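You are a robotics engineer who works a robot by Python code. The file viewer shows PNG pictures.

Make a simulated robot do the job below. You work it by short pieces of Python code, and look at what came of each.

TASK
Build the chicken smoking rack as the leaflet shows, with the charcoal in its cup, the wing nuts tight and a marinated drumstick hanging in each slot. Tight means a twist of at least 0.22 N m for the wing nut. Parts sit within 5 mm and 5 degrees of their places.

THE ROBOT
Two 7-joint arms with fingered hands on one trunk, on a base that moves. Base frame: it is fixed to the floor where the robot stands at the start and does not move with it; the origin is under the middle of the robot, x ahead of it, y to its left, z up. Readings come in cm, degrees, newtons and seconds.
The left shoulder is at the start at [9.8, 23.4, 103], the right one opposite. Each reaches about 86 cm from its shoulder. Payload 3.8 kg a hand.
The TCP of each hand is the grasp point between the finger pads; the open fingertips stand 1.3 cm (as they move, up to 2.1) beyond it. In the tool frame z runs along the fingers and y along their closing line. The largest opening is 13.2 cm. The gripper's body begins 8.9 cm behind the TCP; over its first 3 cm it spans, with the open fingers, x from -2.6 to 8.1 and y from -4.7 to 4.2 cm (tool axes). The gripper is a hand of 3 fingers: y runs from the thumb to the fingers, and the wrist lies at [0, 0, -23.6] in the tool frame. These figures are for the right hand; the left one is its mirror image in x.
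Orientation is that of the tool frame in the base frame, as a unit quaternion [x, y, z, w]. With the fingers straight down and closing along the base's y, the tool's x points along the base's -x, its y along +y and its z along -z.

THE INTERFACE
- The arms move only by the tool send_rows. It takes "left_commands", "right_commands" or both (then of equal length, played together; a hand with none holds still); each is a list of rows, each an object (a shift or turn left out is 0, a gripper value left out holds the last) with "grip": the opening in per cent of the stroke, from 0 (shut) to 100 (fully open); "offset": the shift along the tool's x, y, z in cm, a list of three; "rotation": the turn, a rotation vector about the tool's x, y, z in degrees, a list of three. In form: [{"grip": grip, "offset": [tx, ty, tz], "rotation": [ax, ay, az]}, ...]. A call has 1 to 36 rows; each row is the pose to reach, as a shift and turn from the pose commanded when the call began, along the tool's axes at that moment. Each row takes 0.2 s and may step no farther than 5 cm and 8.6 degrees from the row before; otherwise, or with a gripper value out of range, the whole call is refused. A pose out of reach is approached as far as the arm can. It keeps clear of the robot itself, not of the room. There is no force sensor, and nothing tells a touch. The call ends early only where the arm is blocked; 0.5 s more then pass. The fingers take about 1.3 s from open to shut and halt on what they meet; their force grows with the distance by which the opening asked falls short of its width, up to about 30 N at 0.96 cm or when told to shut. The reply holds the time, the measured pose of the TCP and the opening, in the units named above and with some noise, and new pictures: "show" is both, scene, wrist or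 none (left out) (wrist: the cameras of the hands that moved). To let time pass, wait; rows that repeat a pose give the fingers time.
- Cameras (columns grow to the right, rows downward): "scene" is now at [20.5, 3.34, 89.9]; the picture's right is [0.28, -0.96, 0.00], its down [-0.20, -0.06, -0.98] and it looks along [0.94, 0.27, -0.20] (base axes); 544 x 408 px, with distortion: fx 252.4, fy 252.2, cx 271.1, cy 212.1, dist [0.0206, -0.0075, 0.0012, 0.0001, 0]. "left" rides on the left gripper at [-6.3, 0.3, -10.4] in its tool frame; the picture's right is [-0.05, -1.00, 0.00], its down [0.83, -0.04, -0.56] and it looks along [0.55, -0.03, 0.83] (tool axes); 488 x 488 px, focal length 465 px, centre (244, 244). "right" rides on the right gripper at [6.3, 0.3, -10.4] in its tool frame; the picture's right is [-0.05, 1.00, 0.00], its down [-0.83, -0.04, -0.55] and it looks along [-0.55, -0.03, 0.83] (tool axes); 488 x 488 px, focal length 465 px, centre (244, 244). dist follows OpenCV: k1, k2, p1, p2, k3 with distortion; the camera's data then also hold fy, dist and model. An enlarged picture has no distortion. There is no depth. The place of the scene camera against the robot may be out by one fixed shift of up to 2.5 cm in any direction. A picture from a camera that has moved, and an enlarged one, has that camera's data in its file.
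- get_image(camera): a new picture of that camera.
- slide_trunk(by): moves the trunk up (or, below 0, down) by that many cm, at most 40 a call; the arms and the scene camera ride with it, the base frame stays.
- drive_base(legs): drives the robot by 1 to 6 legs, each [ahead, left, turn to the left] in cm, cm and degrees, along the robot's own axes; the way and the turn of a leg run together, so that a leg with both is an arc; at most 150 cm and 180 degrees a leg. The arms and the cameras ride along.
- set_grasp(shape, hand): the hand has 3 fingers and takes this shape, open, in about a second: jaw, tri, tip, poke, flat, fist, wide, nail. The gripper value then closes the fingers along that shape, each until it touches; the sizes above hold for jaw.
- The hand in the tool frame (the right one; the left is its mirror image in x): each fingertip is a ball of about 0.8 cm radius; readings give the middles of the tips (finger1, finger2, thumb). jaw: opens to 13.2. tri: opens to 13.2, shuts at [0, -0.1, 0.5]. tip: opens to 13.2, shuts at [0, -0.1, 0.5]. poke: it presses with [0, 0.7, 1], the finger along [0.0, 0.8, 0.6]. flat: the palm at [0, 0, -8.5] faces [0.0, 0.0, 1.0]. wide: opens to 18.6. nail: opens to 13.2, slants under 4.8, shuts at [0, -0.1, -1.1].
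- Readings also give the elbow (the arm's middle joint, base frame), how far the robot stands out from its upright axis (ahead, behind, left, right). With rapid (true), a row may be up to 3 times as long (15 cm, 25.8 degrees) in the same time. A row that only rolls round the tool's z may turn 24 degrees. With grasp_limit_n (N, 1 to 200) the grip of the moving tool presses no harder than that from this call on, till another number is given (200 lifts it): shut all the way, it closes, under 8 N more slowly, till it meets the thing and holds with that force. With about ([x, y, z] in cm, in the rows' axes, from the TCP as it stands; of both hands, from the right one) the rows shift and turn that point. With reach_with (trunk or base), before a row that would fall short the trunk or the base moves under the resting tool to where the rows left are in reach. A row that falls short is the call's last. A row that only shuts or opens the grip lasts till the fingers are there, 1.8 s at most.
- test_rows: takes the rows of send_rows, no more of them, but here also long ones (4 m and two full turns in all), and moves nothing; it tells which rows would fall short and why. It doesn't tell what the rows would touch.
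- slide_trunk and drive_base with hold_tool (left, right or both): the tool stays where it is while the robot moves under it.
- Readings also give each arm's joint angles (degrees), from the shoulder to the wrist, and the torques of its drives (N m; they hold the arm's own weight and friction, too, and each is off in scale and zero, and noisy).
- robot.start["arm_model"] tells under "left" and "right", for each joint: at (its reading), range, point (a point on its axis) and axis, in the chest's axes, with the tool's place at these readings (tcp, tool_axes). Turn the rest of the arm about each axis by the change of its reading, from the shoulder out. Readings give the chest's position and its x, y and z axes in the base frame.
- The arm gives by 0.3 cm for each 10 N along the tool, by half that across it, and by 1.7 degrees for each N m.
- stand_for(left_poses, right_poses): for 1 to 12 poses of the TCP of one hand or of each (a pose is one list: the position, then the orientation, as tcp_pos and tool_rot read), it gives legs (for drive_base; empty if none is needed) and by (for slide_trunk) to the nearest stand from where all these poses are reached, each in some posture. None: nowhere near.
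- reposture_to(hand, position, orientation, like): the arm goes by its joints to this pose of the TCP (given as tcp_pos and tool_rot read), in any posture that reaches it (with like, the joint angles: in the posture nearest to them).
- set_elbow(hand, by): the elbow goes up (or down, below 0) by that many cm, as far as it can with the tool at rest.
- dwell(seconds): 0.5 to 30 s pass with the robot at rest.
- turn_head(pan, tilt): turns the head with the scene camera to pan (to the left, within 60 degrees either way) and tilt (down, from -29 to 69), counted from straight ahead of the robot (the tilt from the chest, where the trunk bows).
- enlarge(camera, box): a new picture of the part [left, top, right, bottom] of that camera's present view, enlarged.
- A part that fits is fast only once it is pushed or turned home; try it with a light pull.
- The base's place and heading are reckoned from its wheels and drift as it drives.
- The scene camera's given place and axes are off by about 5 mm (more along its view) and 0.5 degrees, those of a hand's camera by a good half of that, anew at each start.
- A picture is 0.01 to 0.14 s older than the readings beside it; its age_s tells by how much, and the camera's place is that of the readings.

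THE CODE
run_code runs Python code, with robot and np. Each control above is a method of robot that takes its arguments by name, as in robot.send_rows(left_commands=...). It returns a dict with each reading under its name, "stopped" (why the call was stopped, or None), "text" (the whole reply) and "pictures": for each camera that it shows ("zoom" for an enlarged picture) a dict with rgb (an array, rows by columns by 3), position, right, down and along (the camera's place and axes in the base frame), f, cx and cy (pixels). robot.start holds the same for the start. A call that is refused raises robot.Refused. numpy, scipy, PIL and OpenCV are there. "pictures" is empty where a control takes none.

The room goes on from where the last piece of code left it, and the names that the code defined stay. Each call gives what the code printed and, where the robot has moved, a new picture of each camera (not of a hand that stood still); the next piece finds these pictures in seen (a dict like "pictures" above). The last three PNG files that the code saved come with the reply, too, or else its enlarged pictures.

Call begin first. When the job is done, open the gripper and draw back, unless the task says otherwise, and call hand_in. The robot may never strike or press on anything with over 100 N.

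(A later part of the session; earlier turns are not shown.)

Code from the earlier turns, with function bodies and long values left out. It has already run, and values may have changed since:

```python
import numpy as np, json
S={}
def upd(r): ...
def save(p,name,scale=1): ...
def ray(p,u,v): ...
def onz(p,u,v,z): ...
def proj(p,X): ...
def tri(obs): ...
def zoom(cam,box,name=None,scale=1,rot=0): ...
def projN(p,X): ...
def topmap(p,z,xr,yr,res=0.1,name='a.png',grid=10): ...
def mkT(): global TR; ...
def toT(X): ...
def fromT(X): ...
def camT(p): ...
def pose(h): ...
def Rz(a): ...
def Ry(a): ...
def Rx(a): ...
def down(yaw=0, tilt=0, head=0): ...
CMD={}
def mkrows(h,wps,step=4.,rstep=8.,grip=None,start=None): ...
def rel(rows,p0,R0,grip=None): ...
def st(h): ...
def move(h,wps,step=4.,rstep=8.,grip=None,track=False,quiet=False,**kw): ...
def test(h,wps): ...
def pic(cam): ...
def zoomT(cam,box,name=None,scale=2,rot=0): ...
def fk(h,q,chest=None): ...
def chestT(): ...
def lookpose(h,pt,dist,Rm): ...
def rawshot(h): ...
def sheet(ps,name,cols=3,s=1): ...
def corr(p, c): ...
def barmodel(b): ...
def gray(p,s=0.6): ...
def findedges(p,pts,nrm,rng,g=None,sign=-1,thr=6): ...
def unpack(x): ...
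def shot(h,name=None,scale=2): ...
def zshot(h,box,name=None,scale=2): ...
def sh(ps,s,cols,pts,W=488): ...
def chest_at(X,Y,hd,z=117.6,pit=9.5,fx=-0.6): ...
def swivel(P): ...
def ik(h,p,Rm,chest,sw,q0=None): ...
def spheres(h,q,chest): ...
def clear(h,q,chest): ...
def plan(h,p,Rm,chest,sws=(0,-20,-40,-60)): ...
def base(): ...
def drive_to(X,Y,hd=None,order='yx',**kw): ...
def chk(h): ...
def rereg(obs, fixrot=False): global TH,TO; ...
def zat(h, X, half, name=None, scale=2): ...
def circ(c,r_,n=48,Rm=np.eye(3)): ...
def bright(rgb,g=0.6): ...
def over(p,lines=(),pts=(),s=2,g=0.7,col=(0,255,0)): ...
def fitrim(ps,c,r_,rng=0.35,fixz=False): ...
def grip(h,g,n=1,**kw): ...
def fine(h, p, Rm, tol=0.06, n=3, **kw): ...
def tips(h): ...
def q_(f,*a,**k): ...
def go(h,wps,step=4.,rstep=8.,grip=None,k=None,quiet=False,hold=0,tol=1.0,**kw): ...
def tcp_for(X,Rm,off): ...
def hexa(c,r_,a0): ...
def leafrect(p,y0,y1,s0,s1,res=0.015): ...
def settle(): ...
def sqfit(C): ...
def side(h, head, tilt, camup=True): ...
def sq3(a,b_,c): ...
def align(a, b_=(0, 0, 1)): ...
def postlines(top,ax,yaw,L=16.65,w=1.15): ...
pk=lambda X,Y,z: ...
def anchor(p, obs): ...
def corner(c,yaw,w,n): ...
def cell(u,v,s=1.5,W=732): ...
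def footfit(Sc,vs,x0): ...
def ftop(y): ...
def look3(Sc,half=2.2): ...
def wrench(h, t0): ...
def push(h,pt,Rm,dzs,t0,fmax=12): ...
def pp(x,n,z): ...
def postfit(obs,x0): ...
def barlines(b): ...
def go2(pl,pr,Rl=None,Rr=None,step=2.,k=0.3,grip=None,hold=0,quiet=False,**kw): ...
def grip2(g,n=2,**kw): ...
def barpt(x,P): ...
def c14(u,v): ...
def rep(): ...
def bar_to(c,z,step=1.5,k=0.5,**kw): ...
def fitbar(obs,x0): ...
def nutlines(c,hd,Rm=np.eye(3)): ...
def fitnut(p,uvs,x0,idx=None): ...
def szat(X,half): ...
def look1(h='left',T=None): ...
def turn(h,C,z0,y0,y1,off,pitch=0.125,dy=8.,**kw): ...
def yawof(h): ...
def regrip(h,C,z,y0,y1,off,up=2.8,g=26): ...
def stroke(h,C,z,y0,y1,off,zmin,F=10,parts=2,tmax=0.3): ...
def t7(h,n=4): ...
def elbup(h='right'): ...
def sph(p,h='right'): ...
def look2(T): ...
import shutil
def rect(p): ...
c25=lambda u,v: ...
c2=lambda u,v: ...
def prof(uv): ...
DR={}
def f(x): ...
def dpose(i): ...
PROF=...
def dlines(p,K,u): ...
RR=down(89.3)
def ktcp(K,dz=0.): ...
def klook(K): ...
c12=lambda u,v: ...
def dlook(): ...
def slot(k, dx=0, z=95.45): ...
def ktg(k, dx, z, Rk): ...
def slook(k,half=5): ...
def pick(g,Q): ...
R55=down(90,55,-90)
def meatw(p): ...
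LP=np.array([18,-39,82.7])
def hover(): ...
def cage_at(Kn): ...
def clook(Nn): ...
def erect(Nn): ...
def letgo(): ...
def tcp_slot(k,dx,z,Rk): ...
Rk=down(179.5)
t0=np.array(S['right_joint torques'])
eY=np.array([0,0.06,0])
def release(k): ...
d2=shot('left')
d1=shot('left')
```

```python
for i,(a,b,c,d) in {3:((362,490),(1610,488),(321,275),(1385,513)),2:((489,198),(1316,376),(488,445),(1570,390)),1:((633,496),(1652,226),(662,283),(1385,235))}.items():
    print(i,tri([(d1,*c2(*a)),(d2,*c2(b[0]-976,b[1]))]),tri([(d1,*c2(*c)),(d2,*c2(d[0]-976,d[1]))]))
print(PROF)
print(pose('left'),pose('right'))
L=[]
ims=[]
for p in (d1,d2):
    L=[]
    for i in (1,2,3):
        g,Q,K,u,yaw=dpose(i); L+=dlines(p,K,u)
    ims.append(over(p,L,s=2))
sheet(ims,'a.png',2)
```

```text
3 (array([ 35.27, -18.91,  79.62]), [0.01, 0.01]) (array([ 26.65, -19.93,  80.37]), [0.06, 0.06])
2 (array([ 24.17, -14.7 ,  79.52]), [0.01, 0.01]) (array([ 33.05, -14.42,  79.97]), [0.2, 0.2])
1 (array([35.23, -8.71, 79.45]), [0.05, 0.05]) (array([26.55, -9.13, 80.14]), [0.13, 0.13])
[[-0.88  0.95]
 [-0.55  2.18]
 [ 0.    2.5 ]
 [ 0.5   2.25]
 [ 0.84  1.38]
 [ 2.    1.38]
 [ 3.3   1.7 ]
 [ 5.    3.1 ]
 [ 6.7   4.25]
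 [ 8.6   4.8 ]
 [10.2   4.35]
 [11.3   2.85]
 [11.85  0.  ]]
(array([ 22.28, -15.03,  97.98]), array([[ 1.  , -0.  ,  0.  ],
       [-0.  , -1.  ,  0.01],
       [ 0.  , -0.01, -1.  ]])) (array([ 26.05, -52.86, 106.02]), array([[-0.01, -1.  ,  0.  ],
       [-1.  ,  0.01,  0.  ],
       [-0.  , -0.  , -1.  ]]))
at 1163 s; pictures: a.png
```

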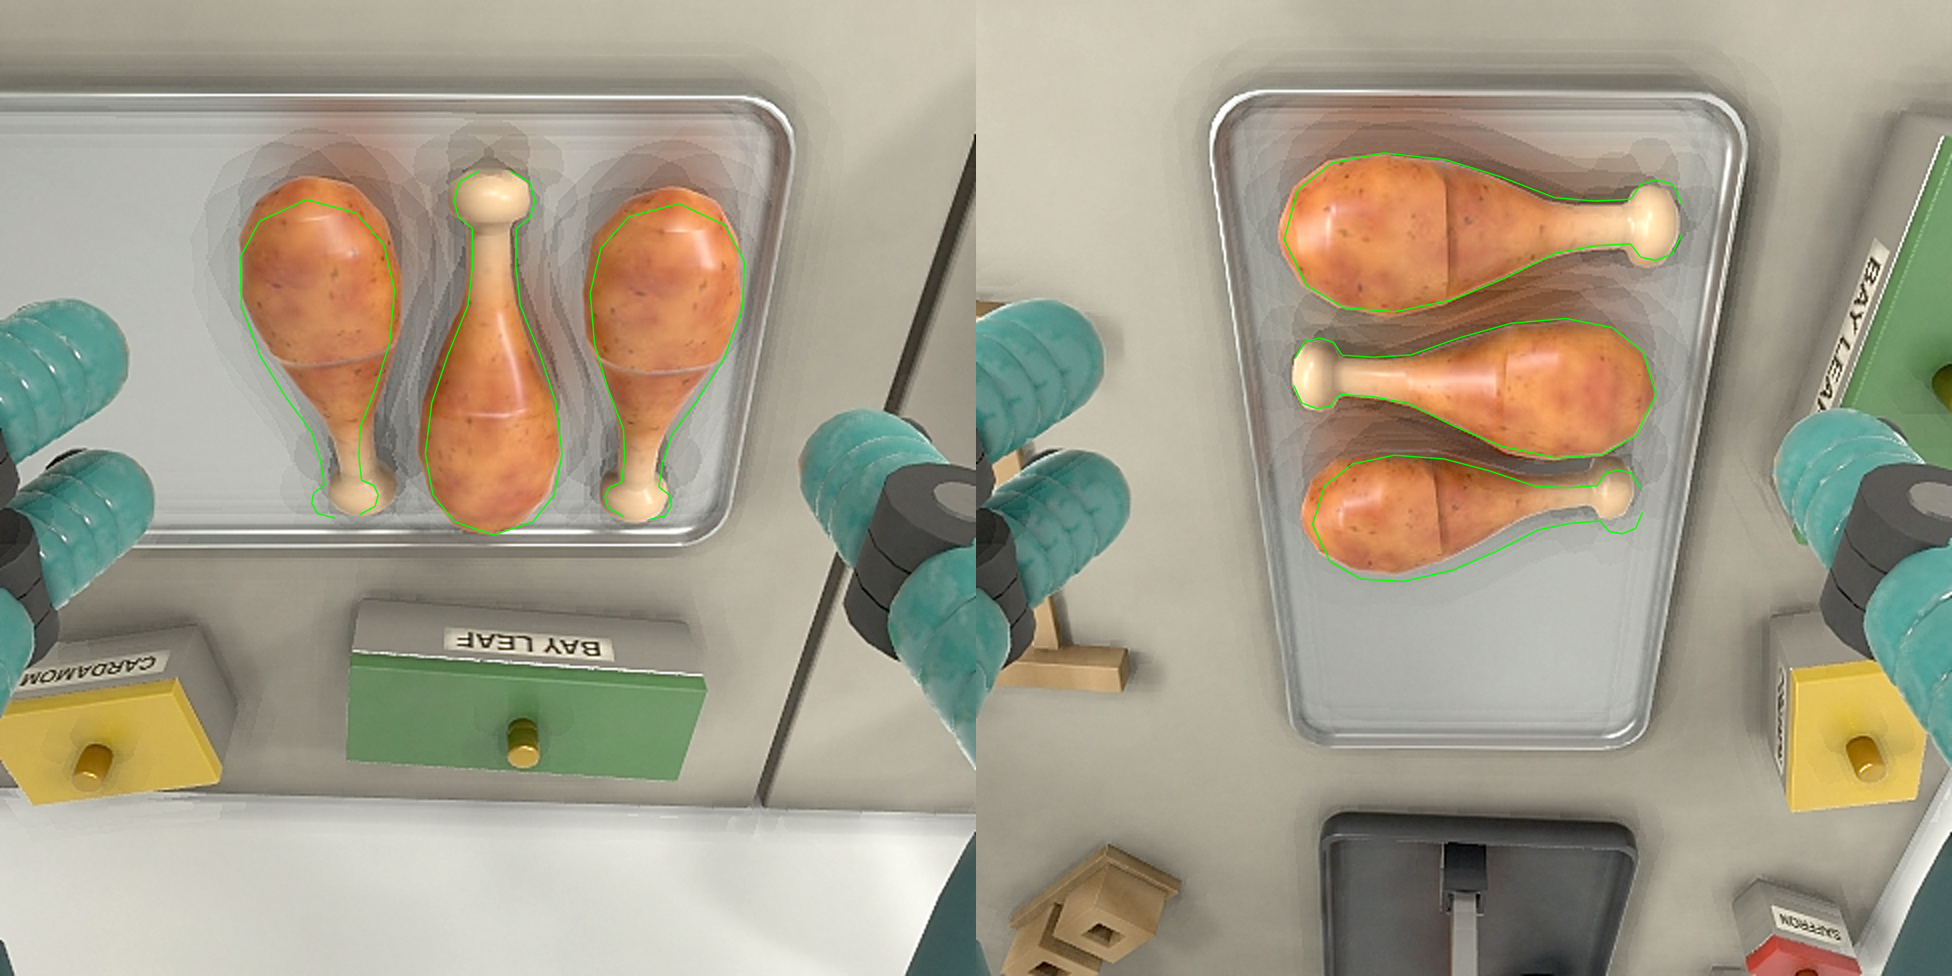

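```python
DR[3]=(np.array([35.35,-18.9,79.55]),np.array([26.65,-19.9,80.72]))
DR[2]=(np.array([24.2,-14.62,79.55]),np.array([32.9,-14.28,80.72]))
DR[1]=(np.array([35.27,-8.62,79.55]),np.array([26.5,-9.08,80.72]))
g,Q,K,u,yaw=dpose(3); print(g,yaw,u)
go('left',[(g+[0,0,9],Q),(g+[0,0,4.2],Q)],step=2,grip=42)
p=shot('left'); hs=szat(g,8)
sheet([over(p,dlines(p,K,u),pts=[g],s=2),over(hs,s=1.5)],'a.png',2); print(tips('left'))
```

```text
[ 27.12 -19.85  81.01] 186.5569464981634 [ 0.98  0.11 -0.13]
left [ 27.19 -19.97  85.38] err [ 0.07 -0.13  0.17] 0.3 w 5.47 q [ 89  55 -92  84 -79  73 141] sw 72 {'leaf': 37.7, 'back': 21.4, 'side': 85.6}
[[ 26.39 -23.68  85.05]
 [ 28.79 -23.32  84.7 ]
 [ 26.68 -16.28  85.01]]
at 1165 s; pictures: scene, left, a.png
```

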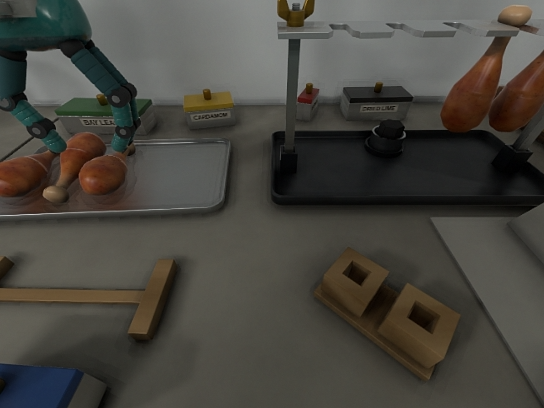

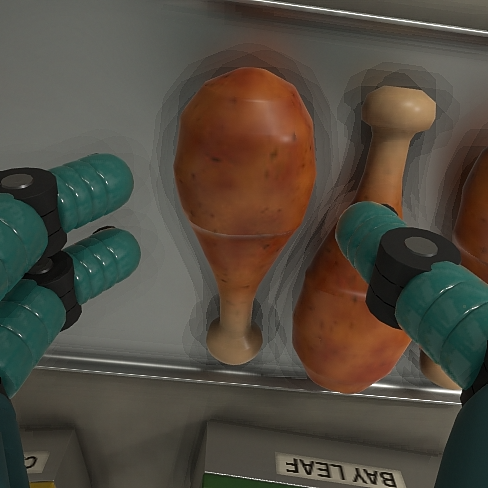

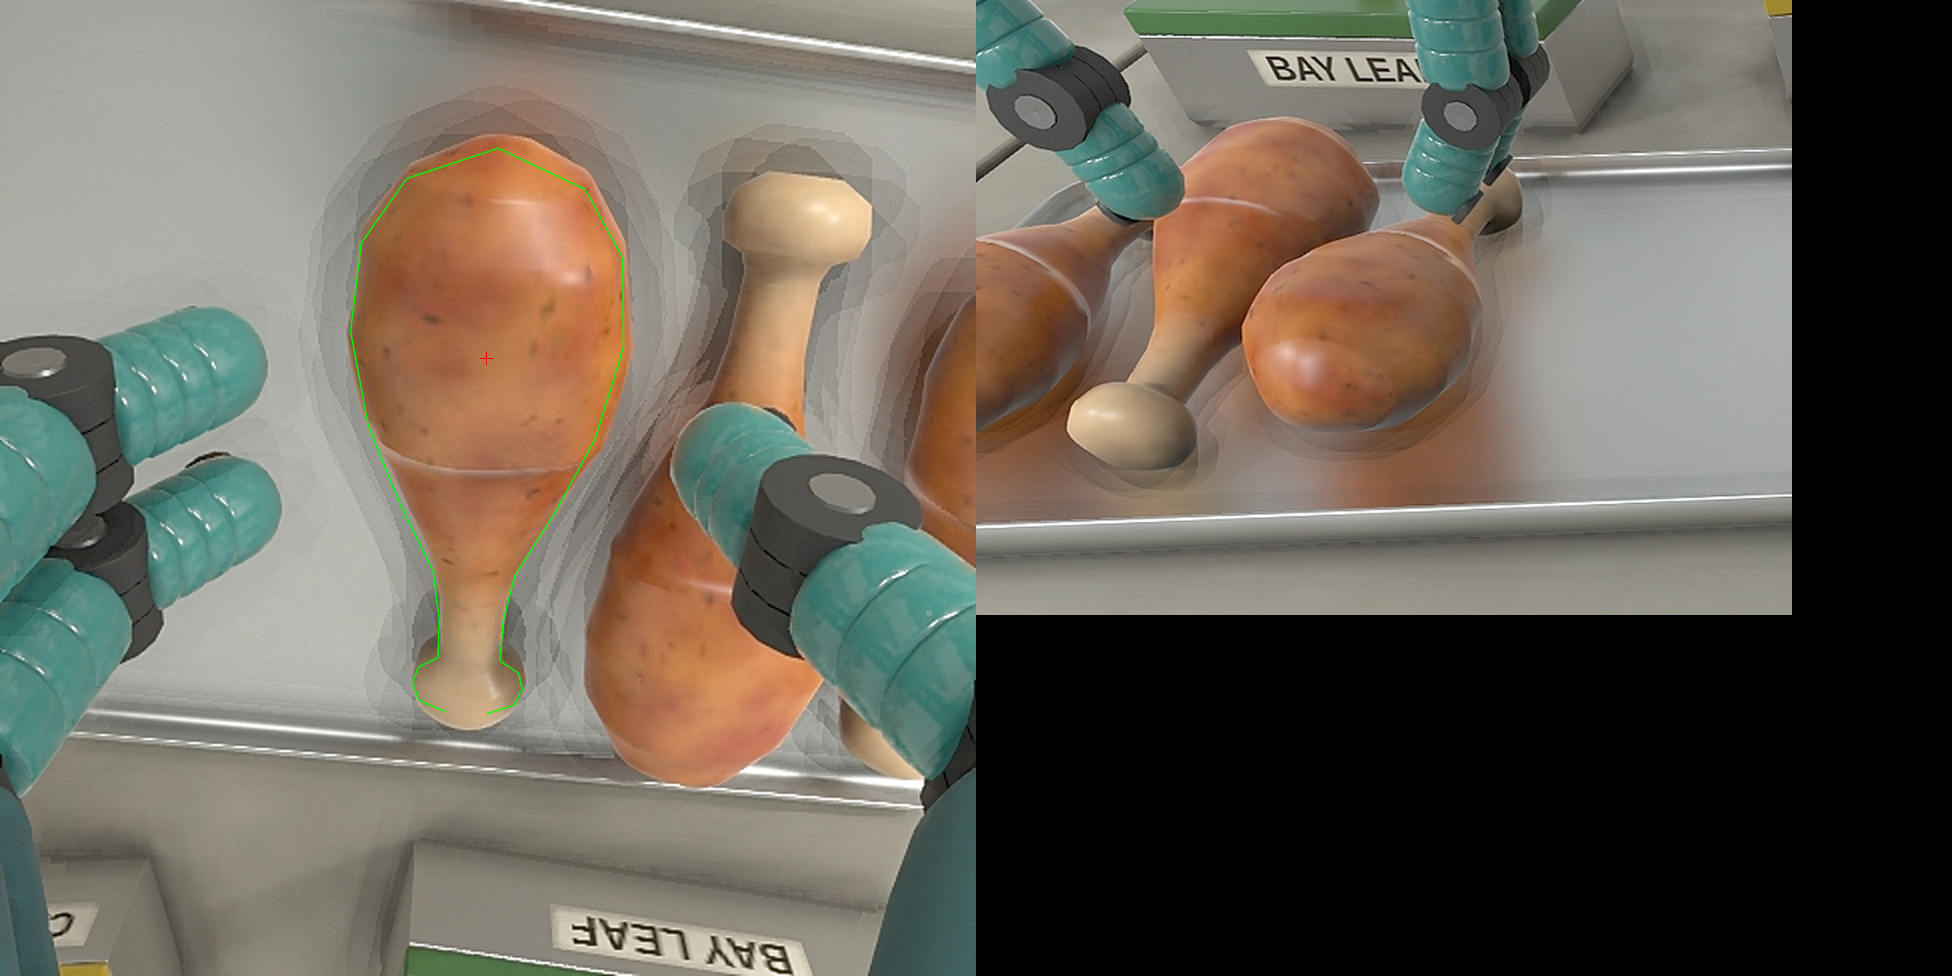

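```python
ps=pick(g+[0,0.0,-0.25],Q)
P,Rm=pose('left'); Kp=P+Rm@[8.5,-0.1,0]
sheet([over(ps[0],s=1.3),over(ps[1],s=1.3),over(ps[2],dlines(ps[2],Kp,Rm[:,0]),s=1.3)],'a.png',3)
```

```text
[ 0.7 -1.1 -2.7]
left [ 27.15 -19.85  80.66] err [ 0.02 -0.   -0.1 ] 0.3 w 5.5 q [ 85  52 -93  80 -81  70 139] sw 71 {'leaf': 38.4, 'back': 21.2, 'side': 85.7}
[-0.2 -0.6 -0.2] [[26.3, -23.5, 80.3], [28.7, -23.2, 80.0], [26.7, -16.1, 80.3]]
4.27 [[-1.17, 2.76, 0.56], [1.22, 2.63, 0.5], [-0.01, -3.23, 0.37]]
4.26 [[-1.26, 2.69, 0.48], [1.22, 2.63, 0.5], [-0.01, -3.23, 0.37]]
at 1171 s; pictures: scene, left, a.png
```

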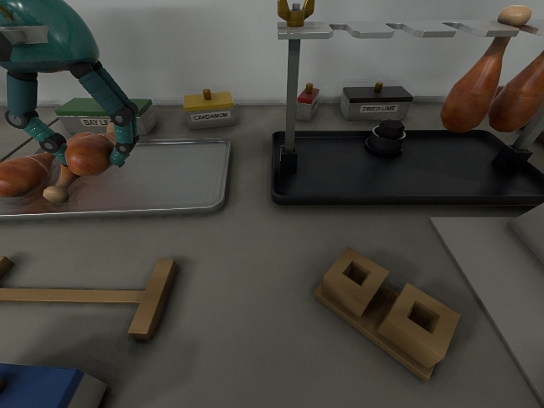

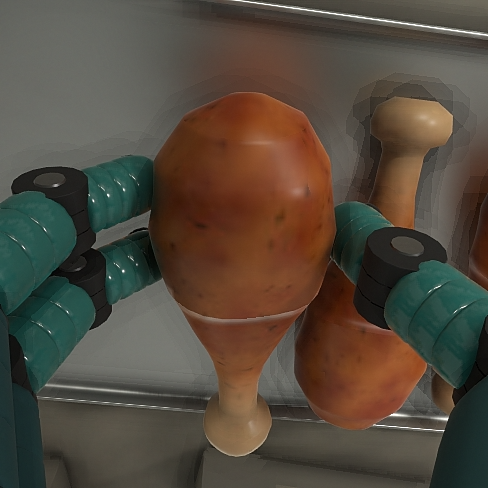

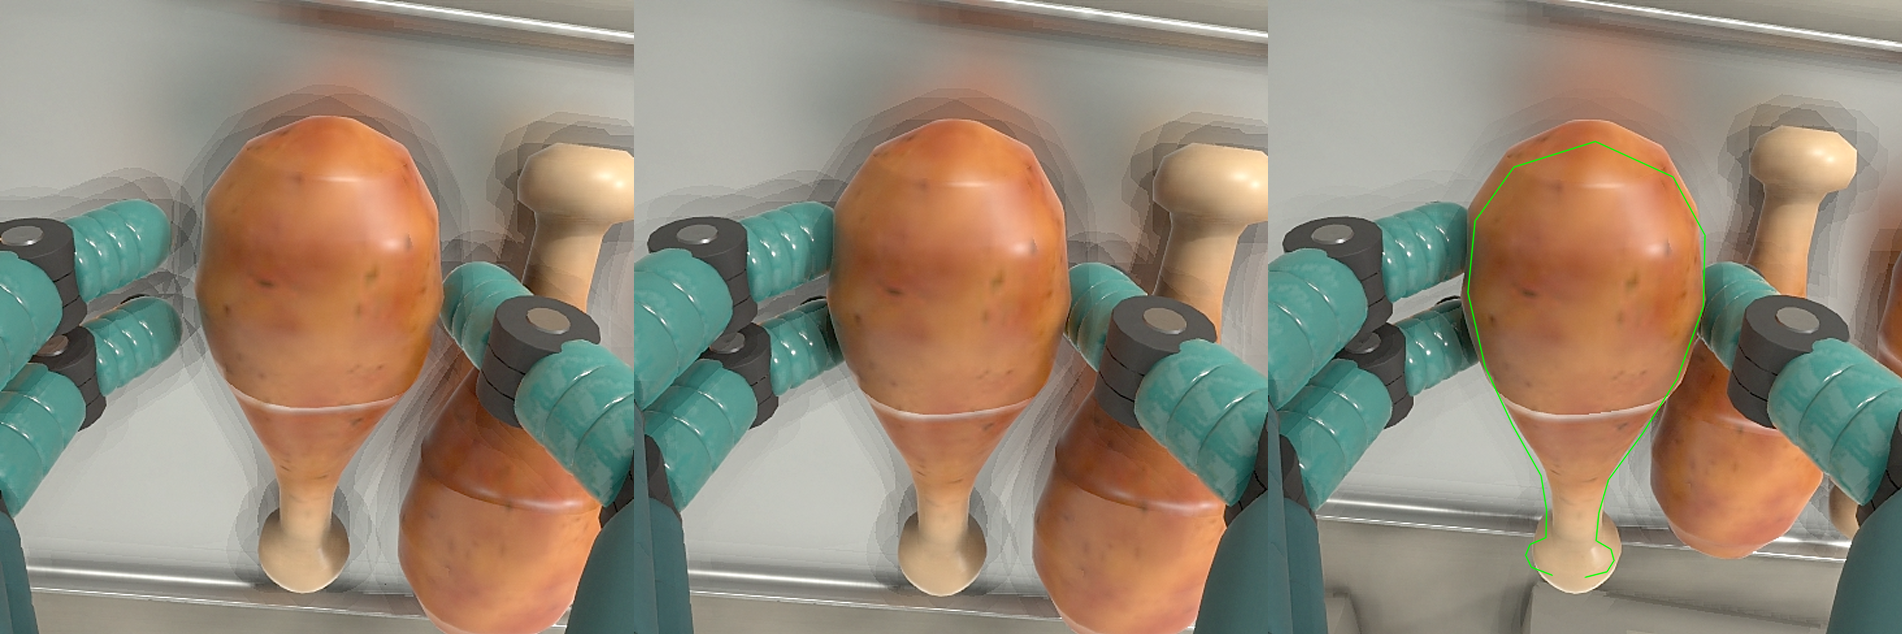

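```python
print(LP,R55.round(2))
ok=go('left',[([26.5,-24,83.5],down(175,4,175)),([24,-28,83.2],down(125)),([21,-33,83],down(90)),(LP,down(90))],step=1,rstep=4)
print(S['left_grip_width'],S['left_fingertips'])
p=shot('left'); P,Rm=pose('left'); Kp=P+Rm@[8.5,-0.1,0]
sheet([over(p,dlines(p,Kp,Rm[:,0]),s=1.5)],'a.png',1)
```

```text
[ 18.  -39.   82.7] [[-0.   -1.    0.  ]
 [-0.57  0.   -0.82]
 [ 0.82 -0.   -0.57]]
left [ 18.03 -39.1   82.89] err [ 0.03 -0.1   0.19] 0.3 w 4.26 q [ 92  35 -94 100 -96  69  86] sw 75 {'leaf': 16.0, 'back': 32.8, 'side': 66.3}
4.26 [[-1.26, 2.69, 0.48], [1.22, 2.63, 0.5], [-0.01, -3.23, 0.37]]
at 1178 s; pictures: scene, left, a.png
```

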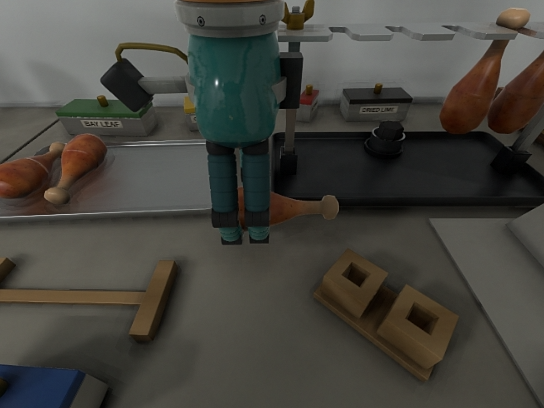

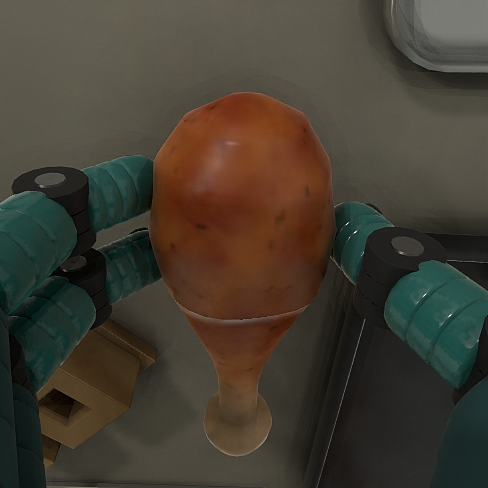

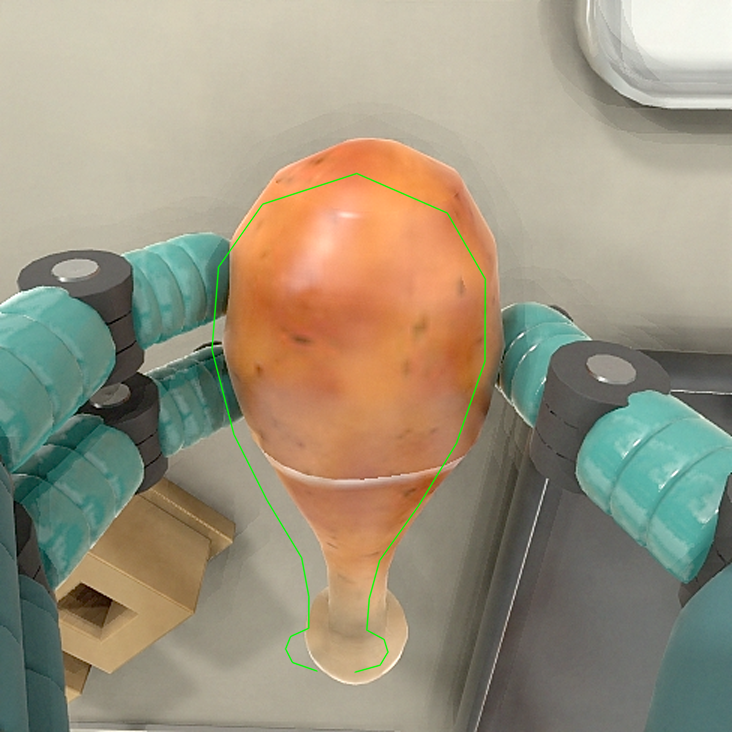

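```python
go('left',[(LP,R55)],step=1,rstep=4); print(S['left_grip_width'],S['left_fingertips'])
if S['left_grip_width']>3.8: Kp,hr,hs,hl=hover()
```

```text
left [ 18.14 -38.94  82.64] err [ 0.14  0.06 -0.06] 0.4 w 4.22 q [ 55  55 -70 102 -65  32  26] sw 91 {'leaf': 24.9, 'back': 32.7, 'side': 75.2}
4.22 [[-1.26, 2.69, 0.48], [1.16, 2.5, 0.54], [-0.01, -3.23, 0.37]]
[ 18.26 -43.79  89.62]
right [ 18.36 -43.74  94.2 ] err [-0.1   0.04 -0.02] 0.2 w 4.1 q [ 113   38 -100  103  -75   65   82] sw -62 {'leaf': 7.6, 'back': 32.4, 'side': 35.9}
4.26
at 1183 s; pictures: scene, right, left, a.png
```

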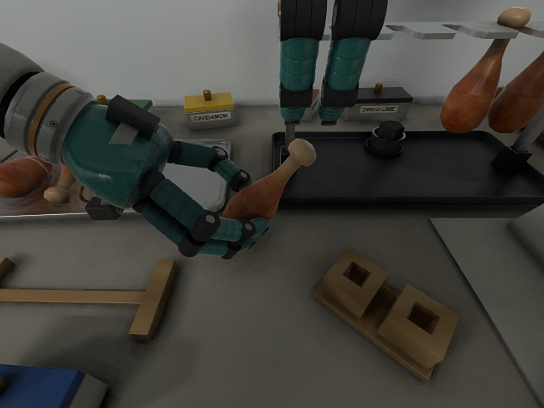

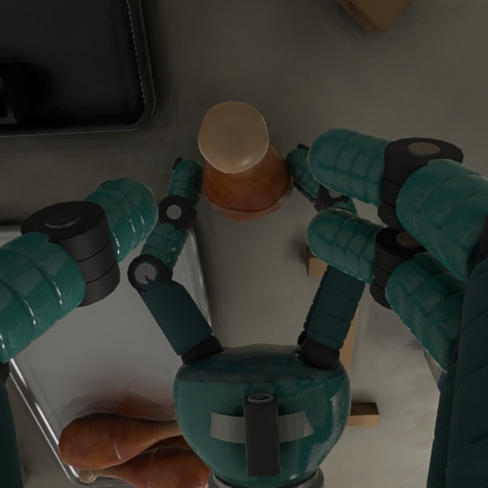

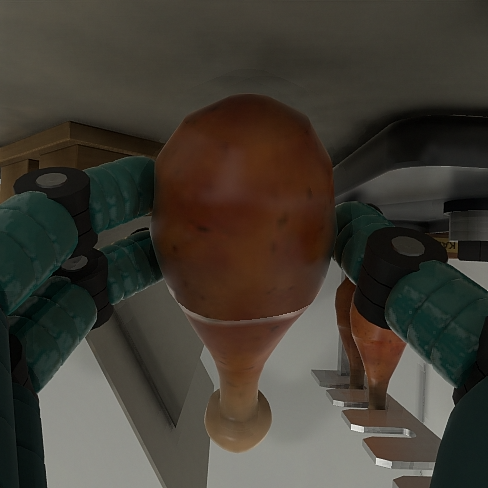

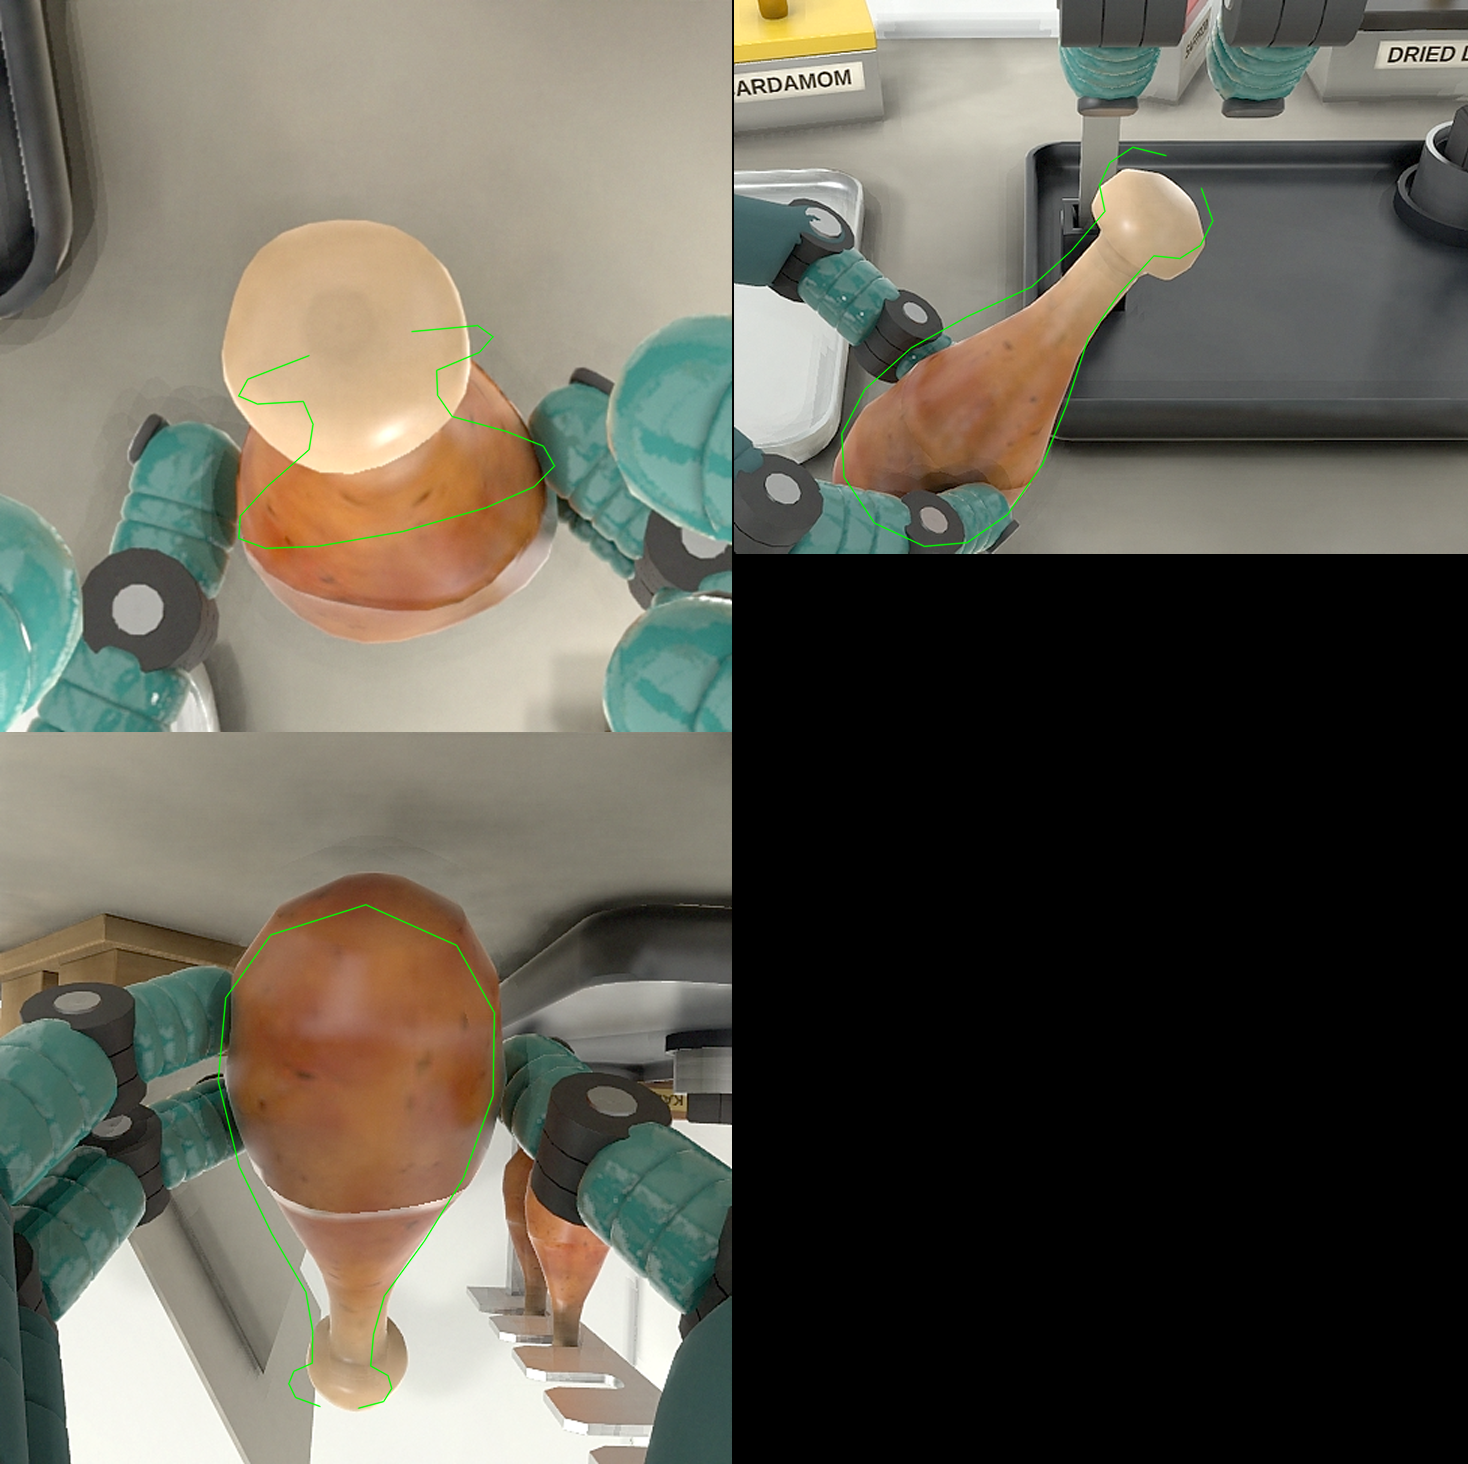

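```python
Kn,res=tri([(hr,*cell(346,346)),(hs,*cell(1148-734,224,1.35,734)),(hl,*cell(357,1362))]); print(Kn,res,Kn-Kp)
print(tri([(hr,*cell(346,346)),(hs,*cell(1148-734,224,1.35,734))]),tri([(hr,*cell(346,346)),(hl,*cell(357,1362))]))
ul=pose('left')[1][:,0]
if np.linalg.norm(Kn-Kp)<1.2:
    Nn=cage_at(Kn); clook(Nn)
```

```text
[ 18.55 -43.74  88.99] [0.09, 0.02, 0.1] [ 0.29  0.05 -0.63]
(array([ 18.47, -43.74,  89.01]), [0.03, 0.03]) (array([ 18.56, -43.76,  89.02]), [0.1, 0.1])
right [ 18.97 -42.56  87.83] err [0.19 0.03 0.03] 0.5 w 4.1 q [ 108   33 -104   99  -81   61   84] sw -61 {'leaf': 9.4, 'back': 32.0, 'side': 37.9}
4.26 4.1 [[1.19, 2.79, 0.53], [-1.18, 2.88, 0.49], [0.07, -2.84, 0.47]]
at 1186 s; pictures: scene, right, a.png
```

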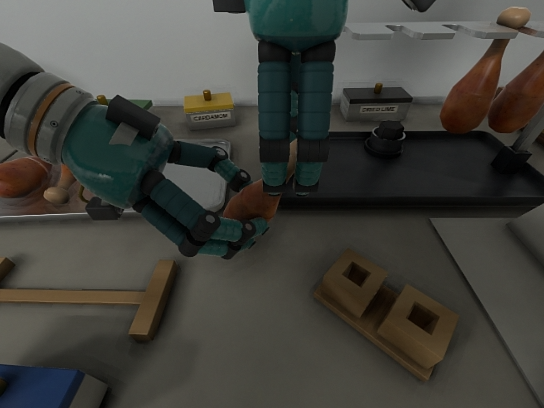

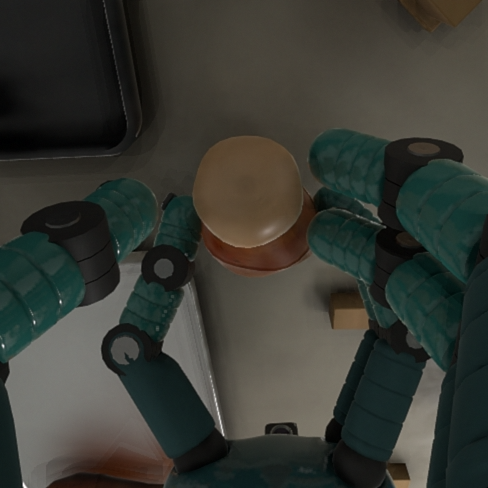

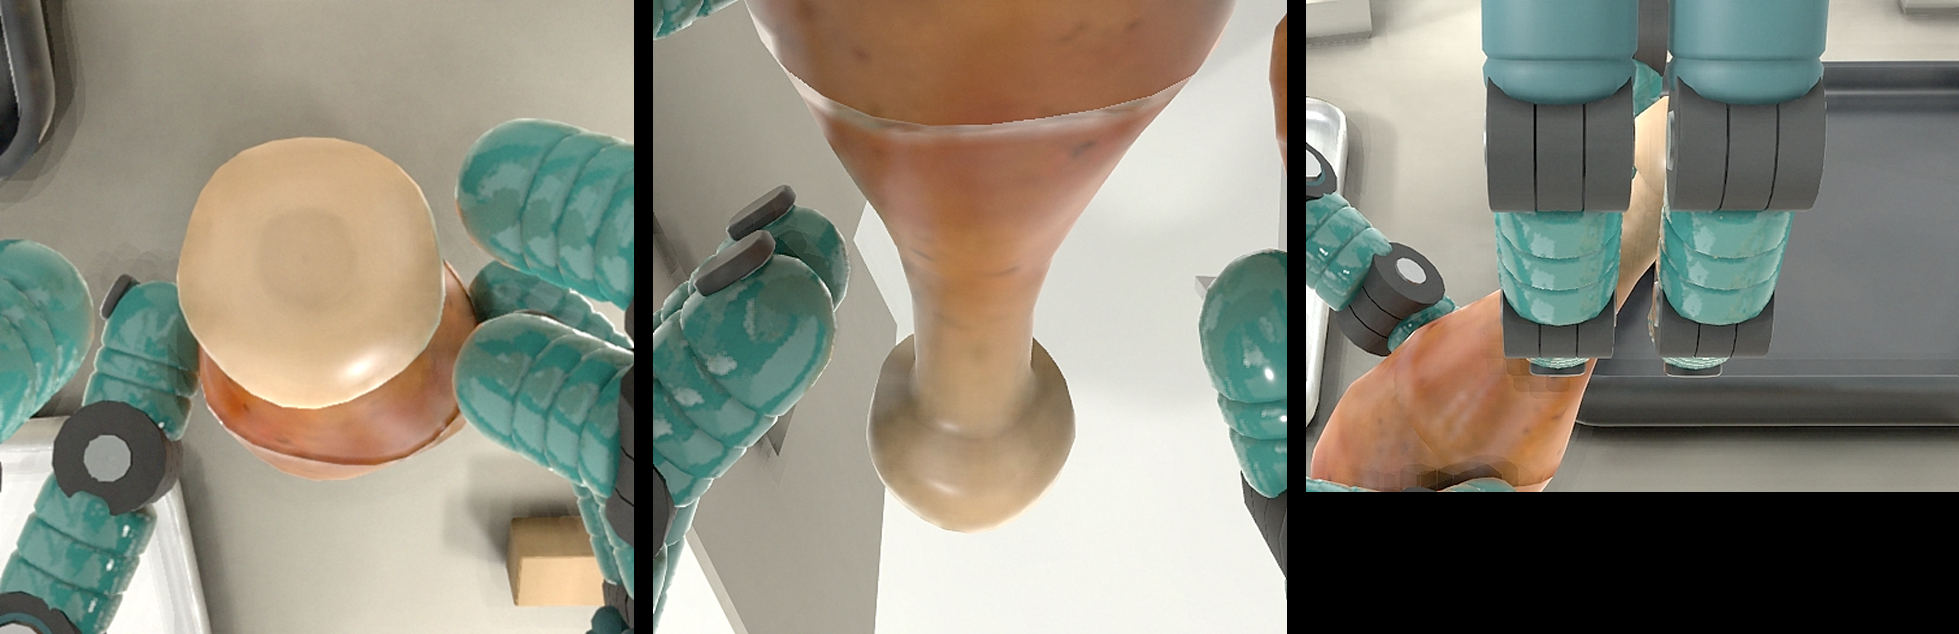

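```python
c0,Q0=CMD['right']; go('right',[(c0+[-0.22,0,0],Q0)],step=0.3,k=0)
grip('right',16,2,grasp_limit_n=5); print(S['left_grip_width'],S['right_grip_width'])
grip('right',5,4,grasp_limit_n=5); clook(Nn)
```

```text
right [ 18.76 -42.61  87.86] err [ 0.12 -0.04  0.05] 0.3 w 4.1 q [ 108   33 -104  100  -81   61   85] sw -61 {'leaf': 9.4, 'back': 32.2, 'side': 37.9}
4.26 2.03
4.25 0.9 [[1.21, 1.14, 0.51], [-1.22, 1.35, 0.49], [0.04, -1.12, 0.37]]
at 1189 s; pictures: scene, right, a.png
```

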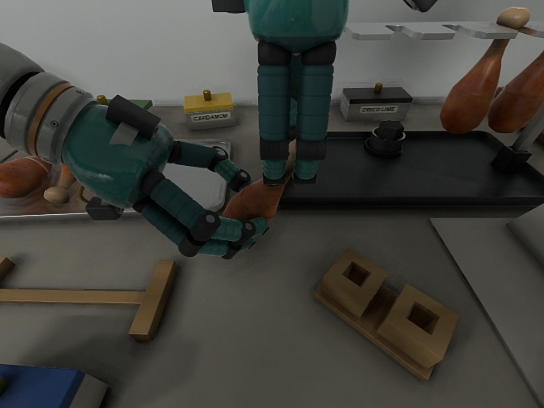

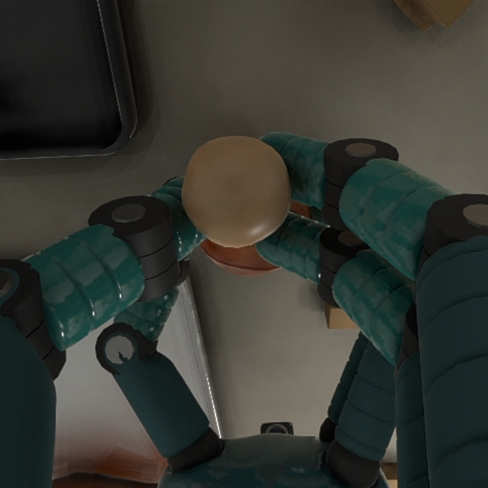

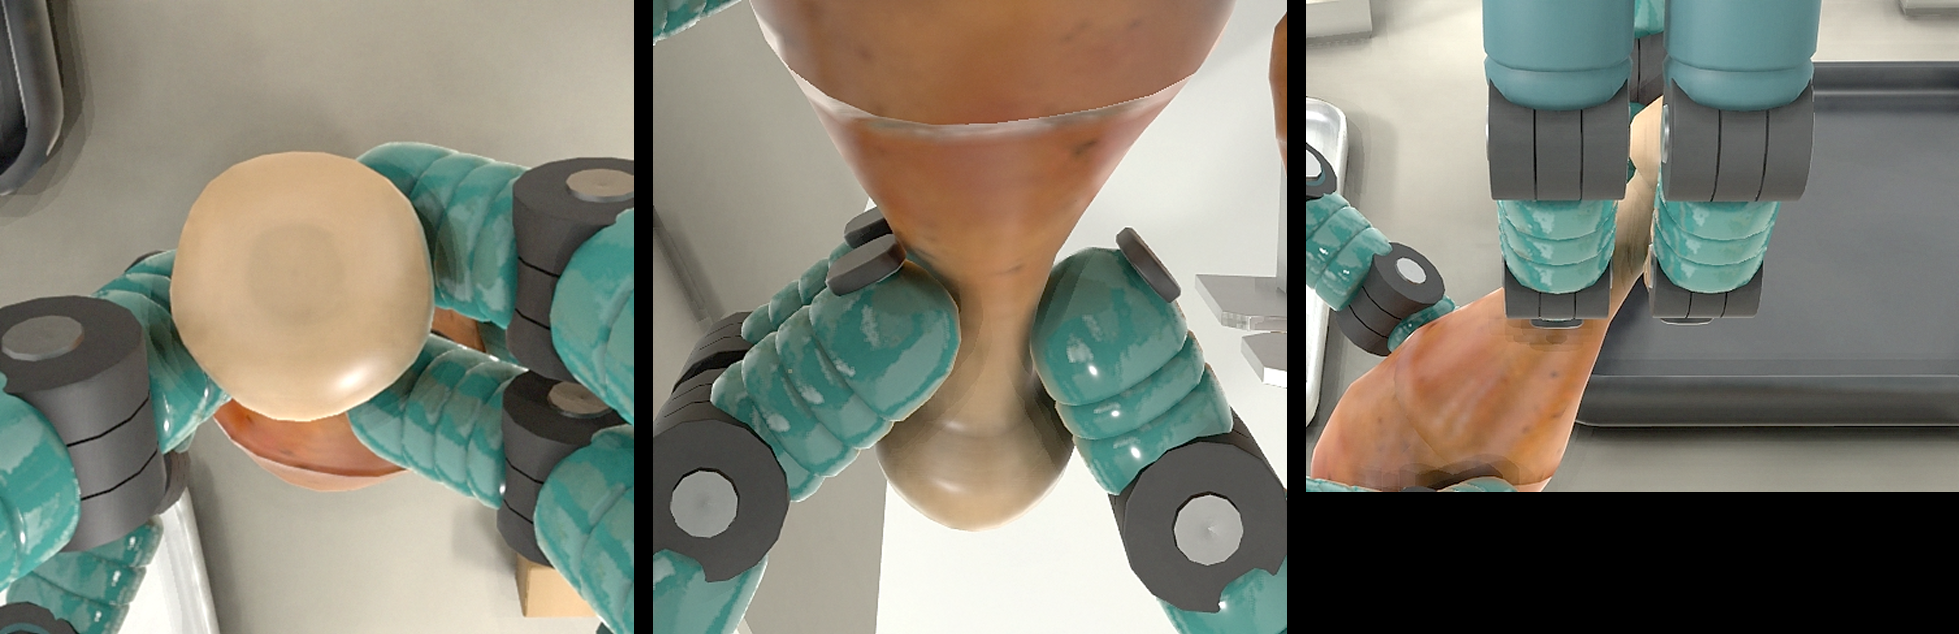

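```python
N2=erect(Nn); upd(robot.turn_head(pan=0,tilt=30)); clook(N2)
```

```text
0 True 4.25 0.9 [[1.19, 1.33, 0.55], [-1.22, 1.35, 0.49], [0.04, -1.12, 0.37]]
11 True 4.25 0.98 [[1.25, 1.18, 0.41], [-1.21, 1.16, 0.45], [0.05, -1.11, 0.23]]
22 True 4.24 0.93 [[1.25, 1.18, 0.41], [-1.22, 1.1, 0.51], [0.05, -1.11, 0.23]]
33 True 4.22 0.93 [[1.25, 1.18, 0.41], [-1.24, 0.98, 0.53], [0.05, -1.11, 0.23]]
4.22 0.83 [[1.16, 1.17, 0.49], [-1.12, 1.08, 0.38], [-0.03, -1.12, 0.47]]
at 1195 s; pictures: scene, right, left, a.png
```

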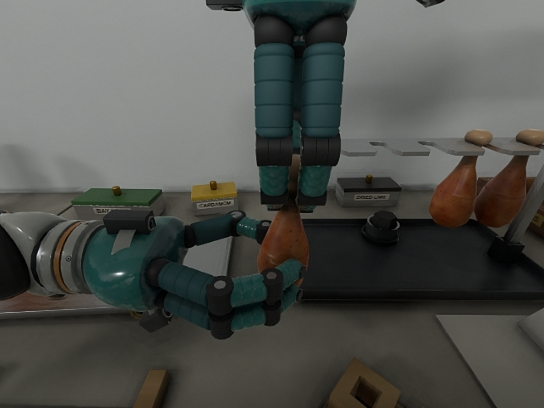

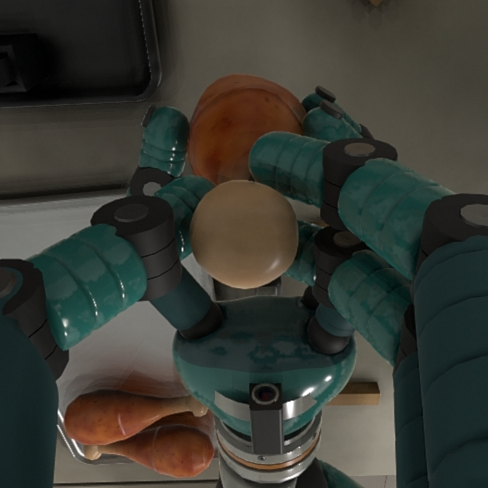

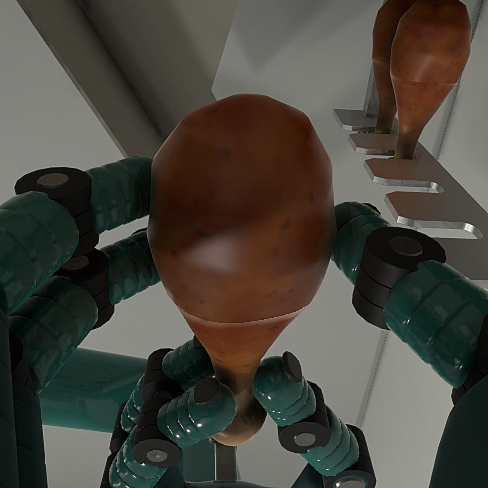

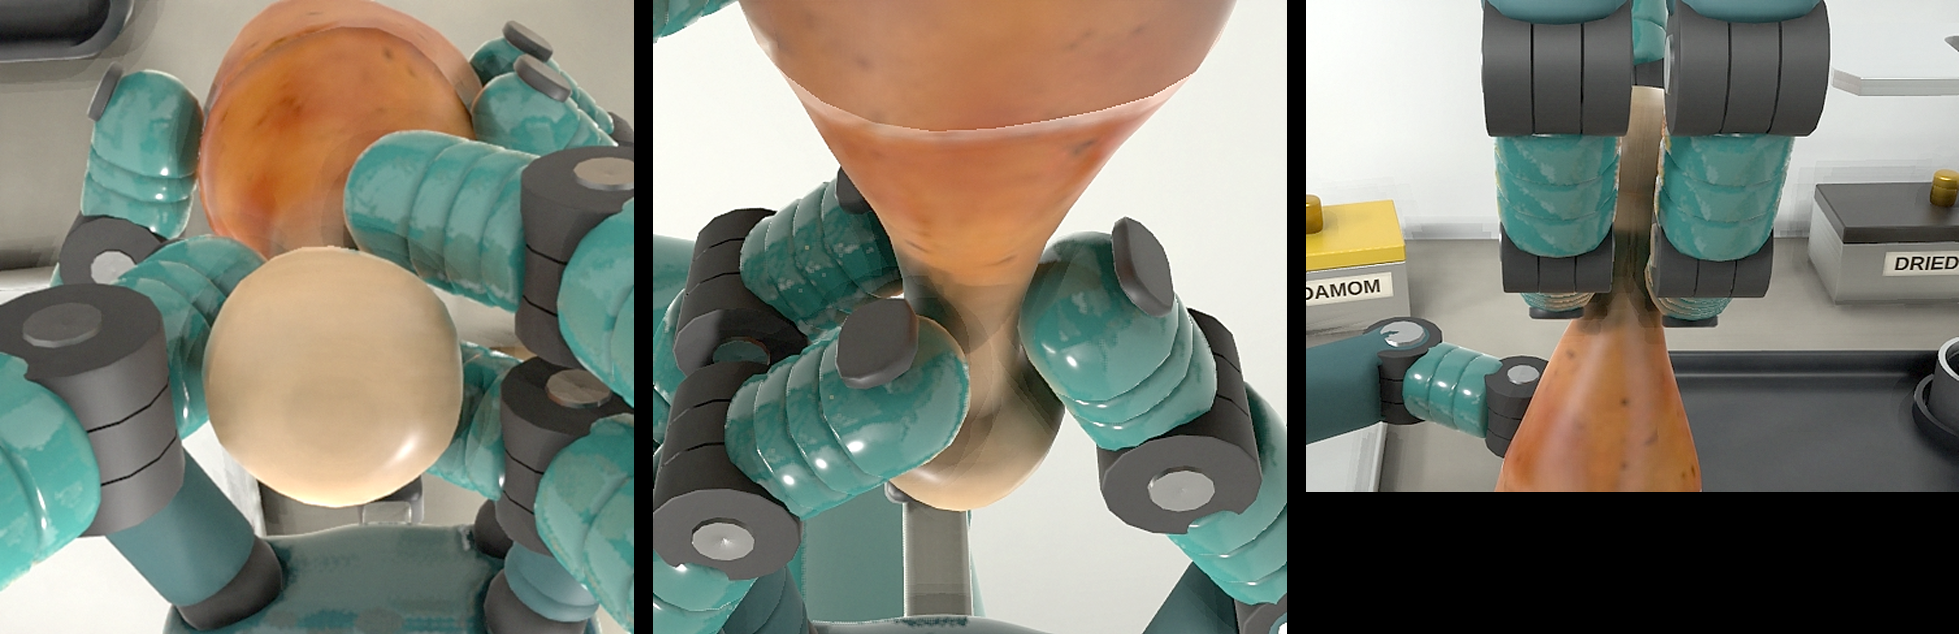

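```python
letgo(); hr,hl,hs=dlook(); print(pose('right')[0])
```

```text
4.17 0.7 [[1.16, 1.17, 0.49], [-1.19, 1.03, 0.47], [-0.03, -1.12, 0.47]]
0.78 [[1.15, 1.17, 0.54], [-1.18, 0.97, 0.51], [0.04, -1.18, 0.45]]
left [ 16.99 -35.93  94.02] err [-0.01  0.07  0.02] 0.2 w 6.6 q [ 29  51 -38 100 -34  50  -6] sw 111 {'leaf': 28.3, 'back': 33.8, 'side': 79.5}
[ 18.62 -42.64  96.3 ]
at 1202 s; pictures: scene, right, left, a.png
```

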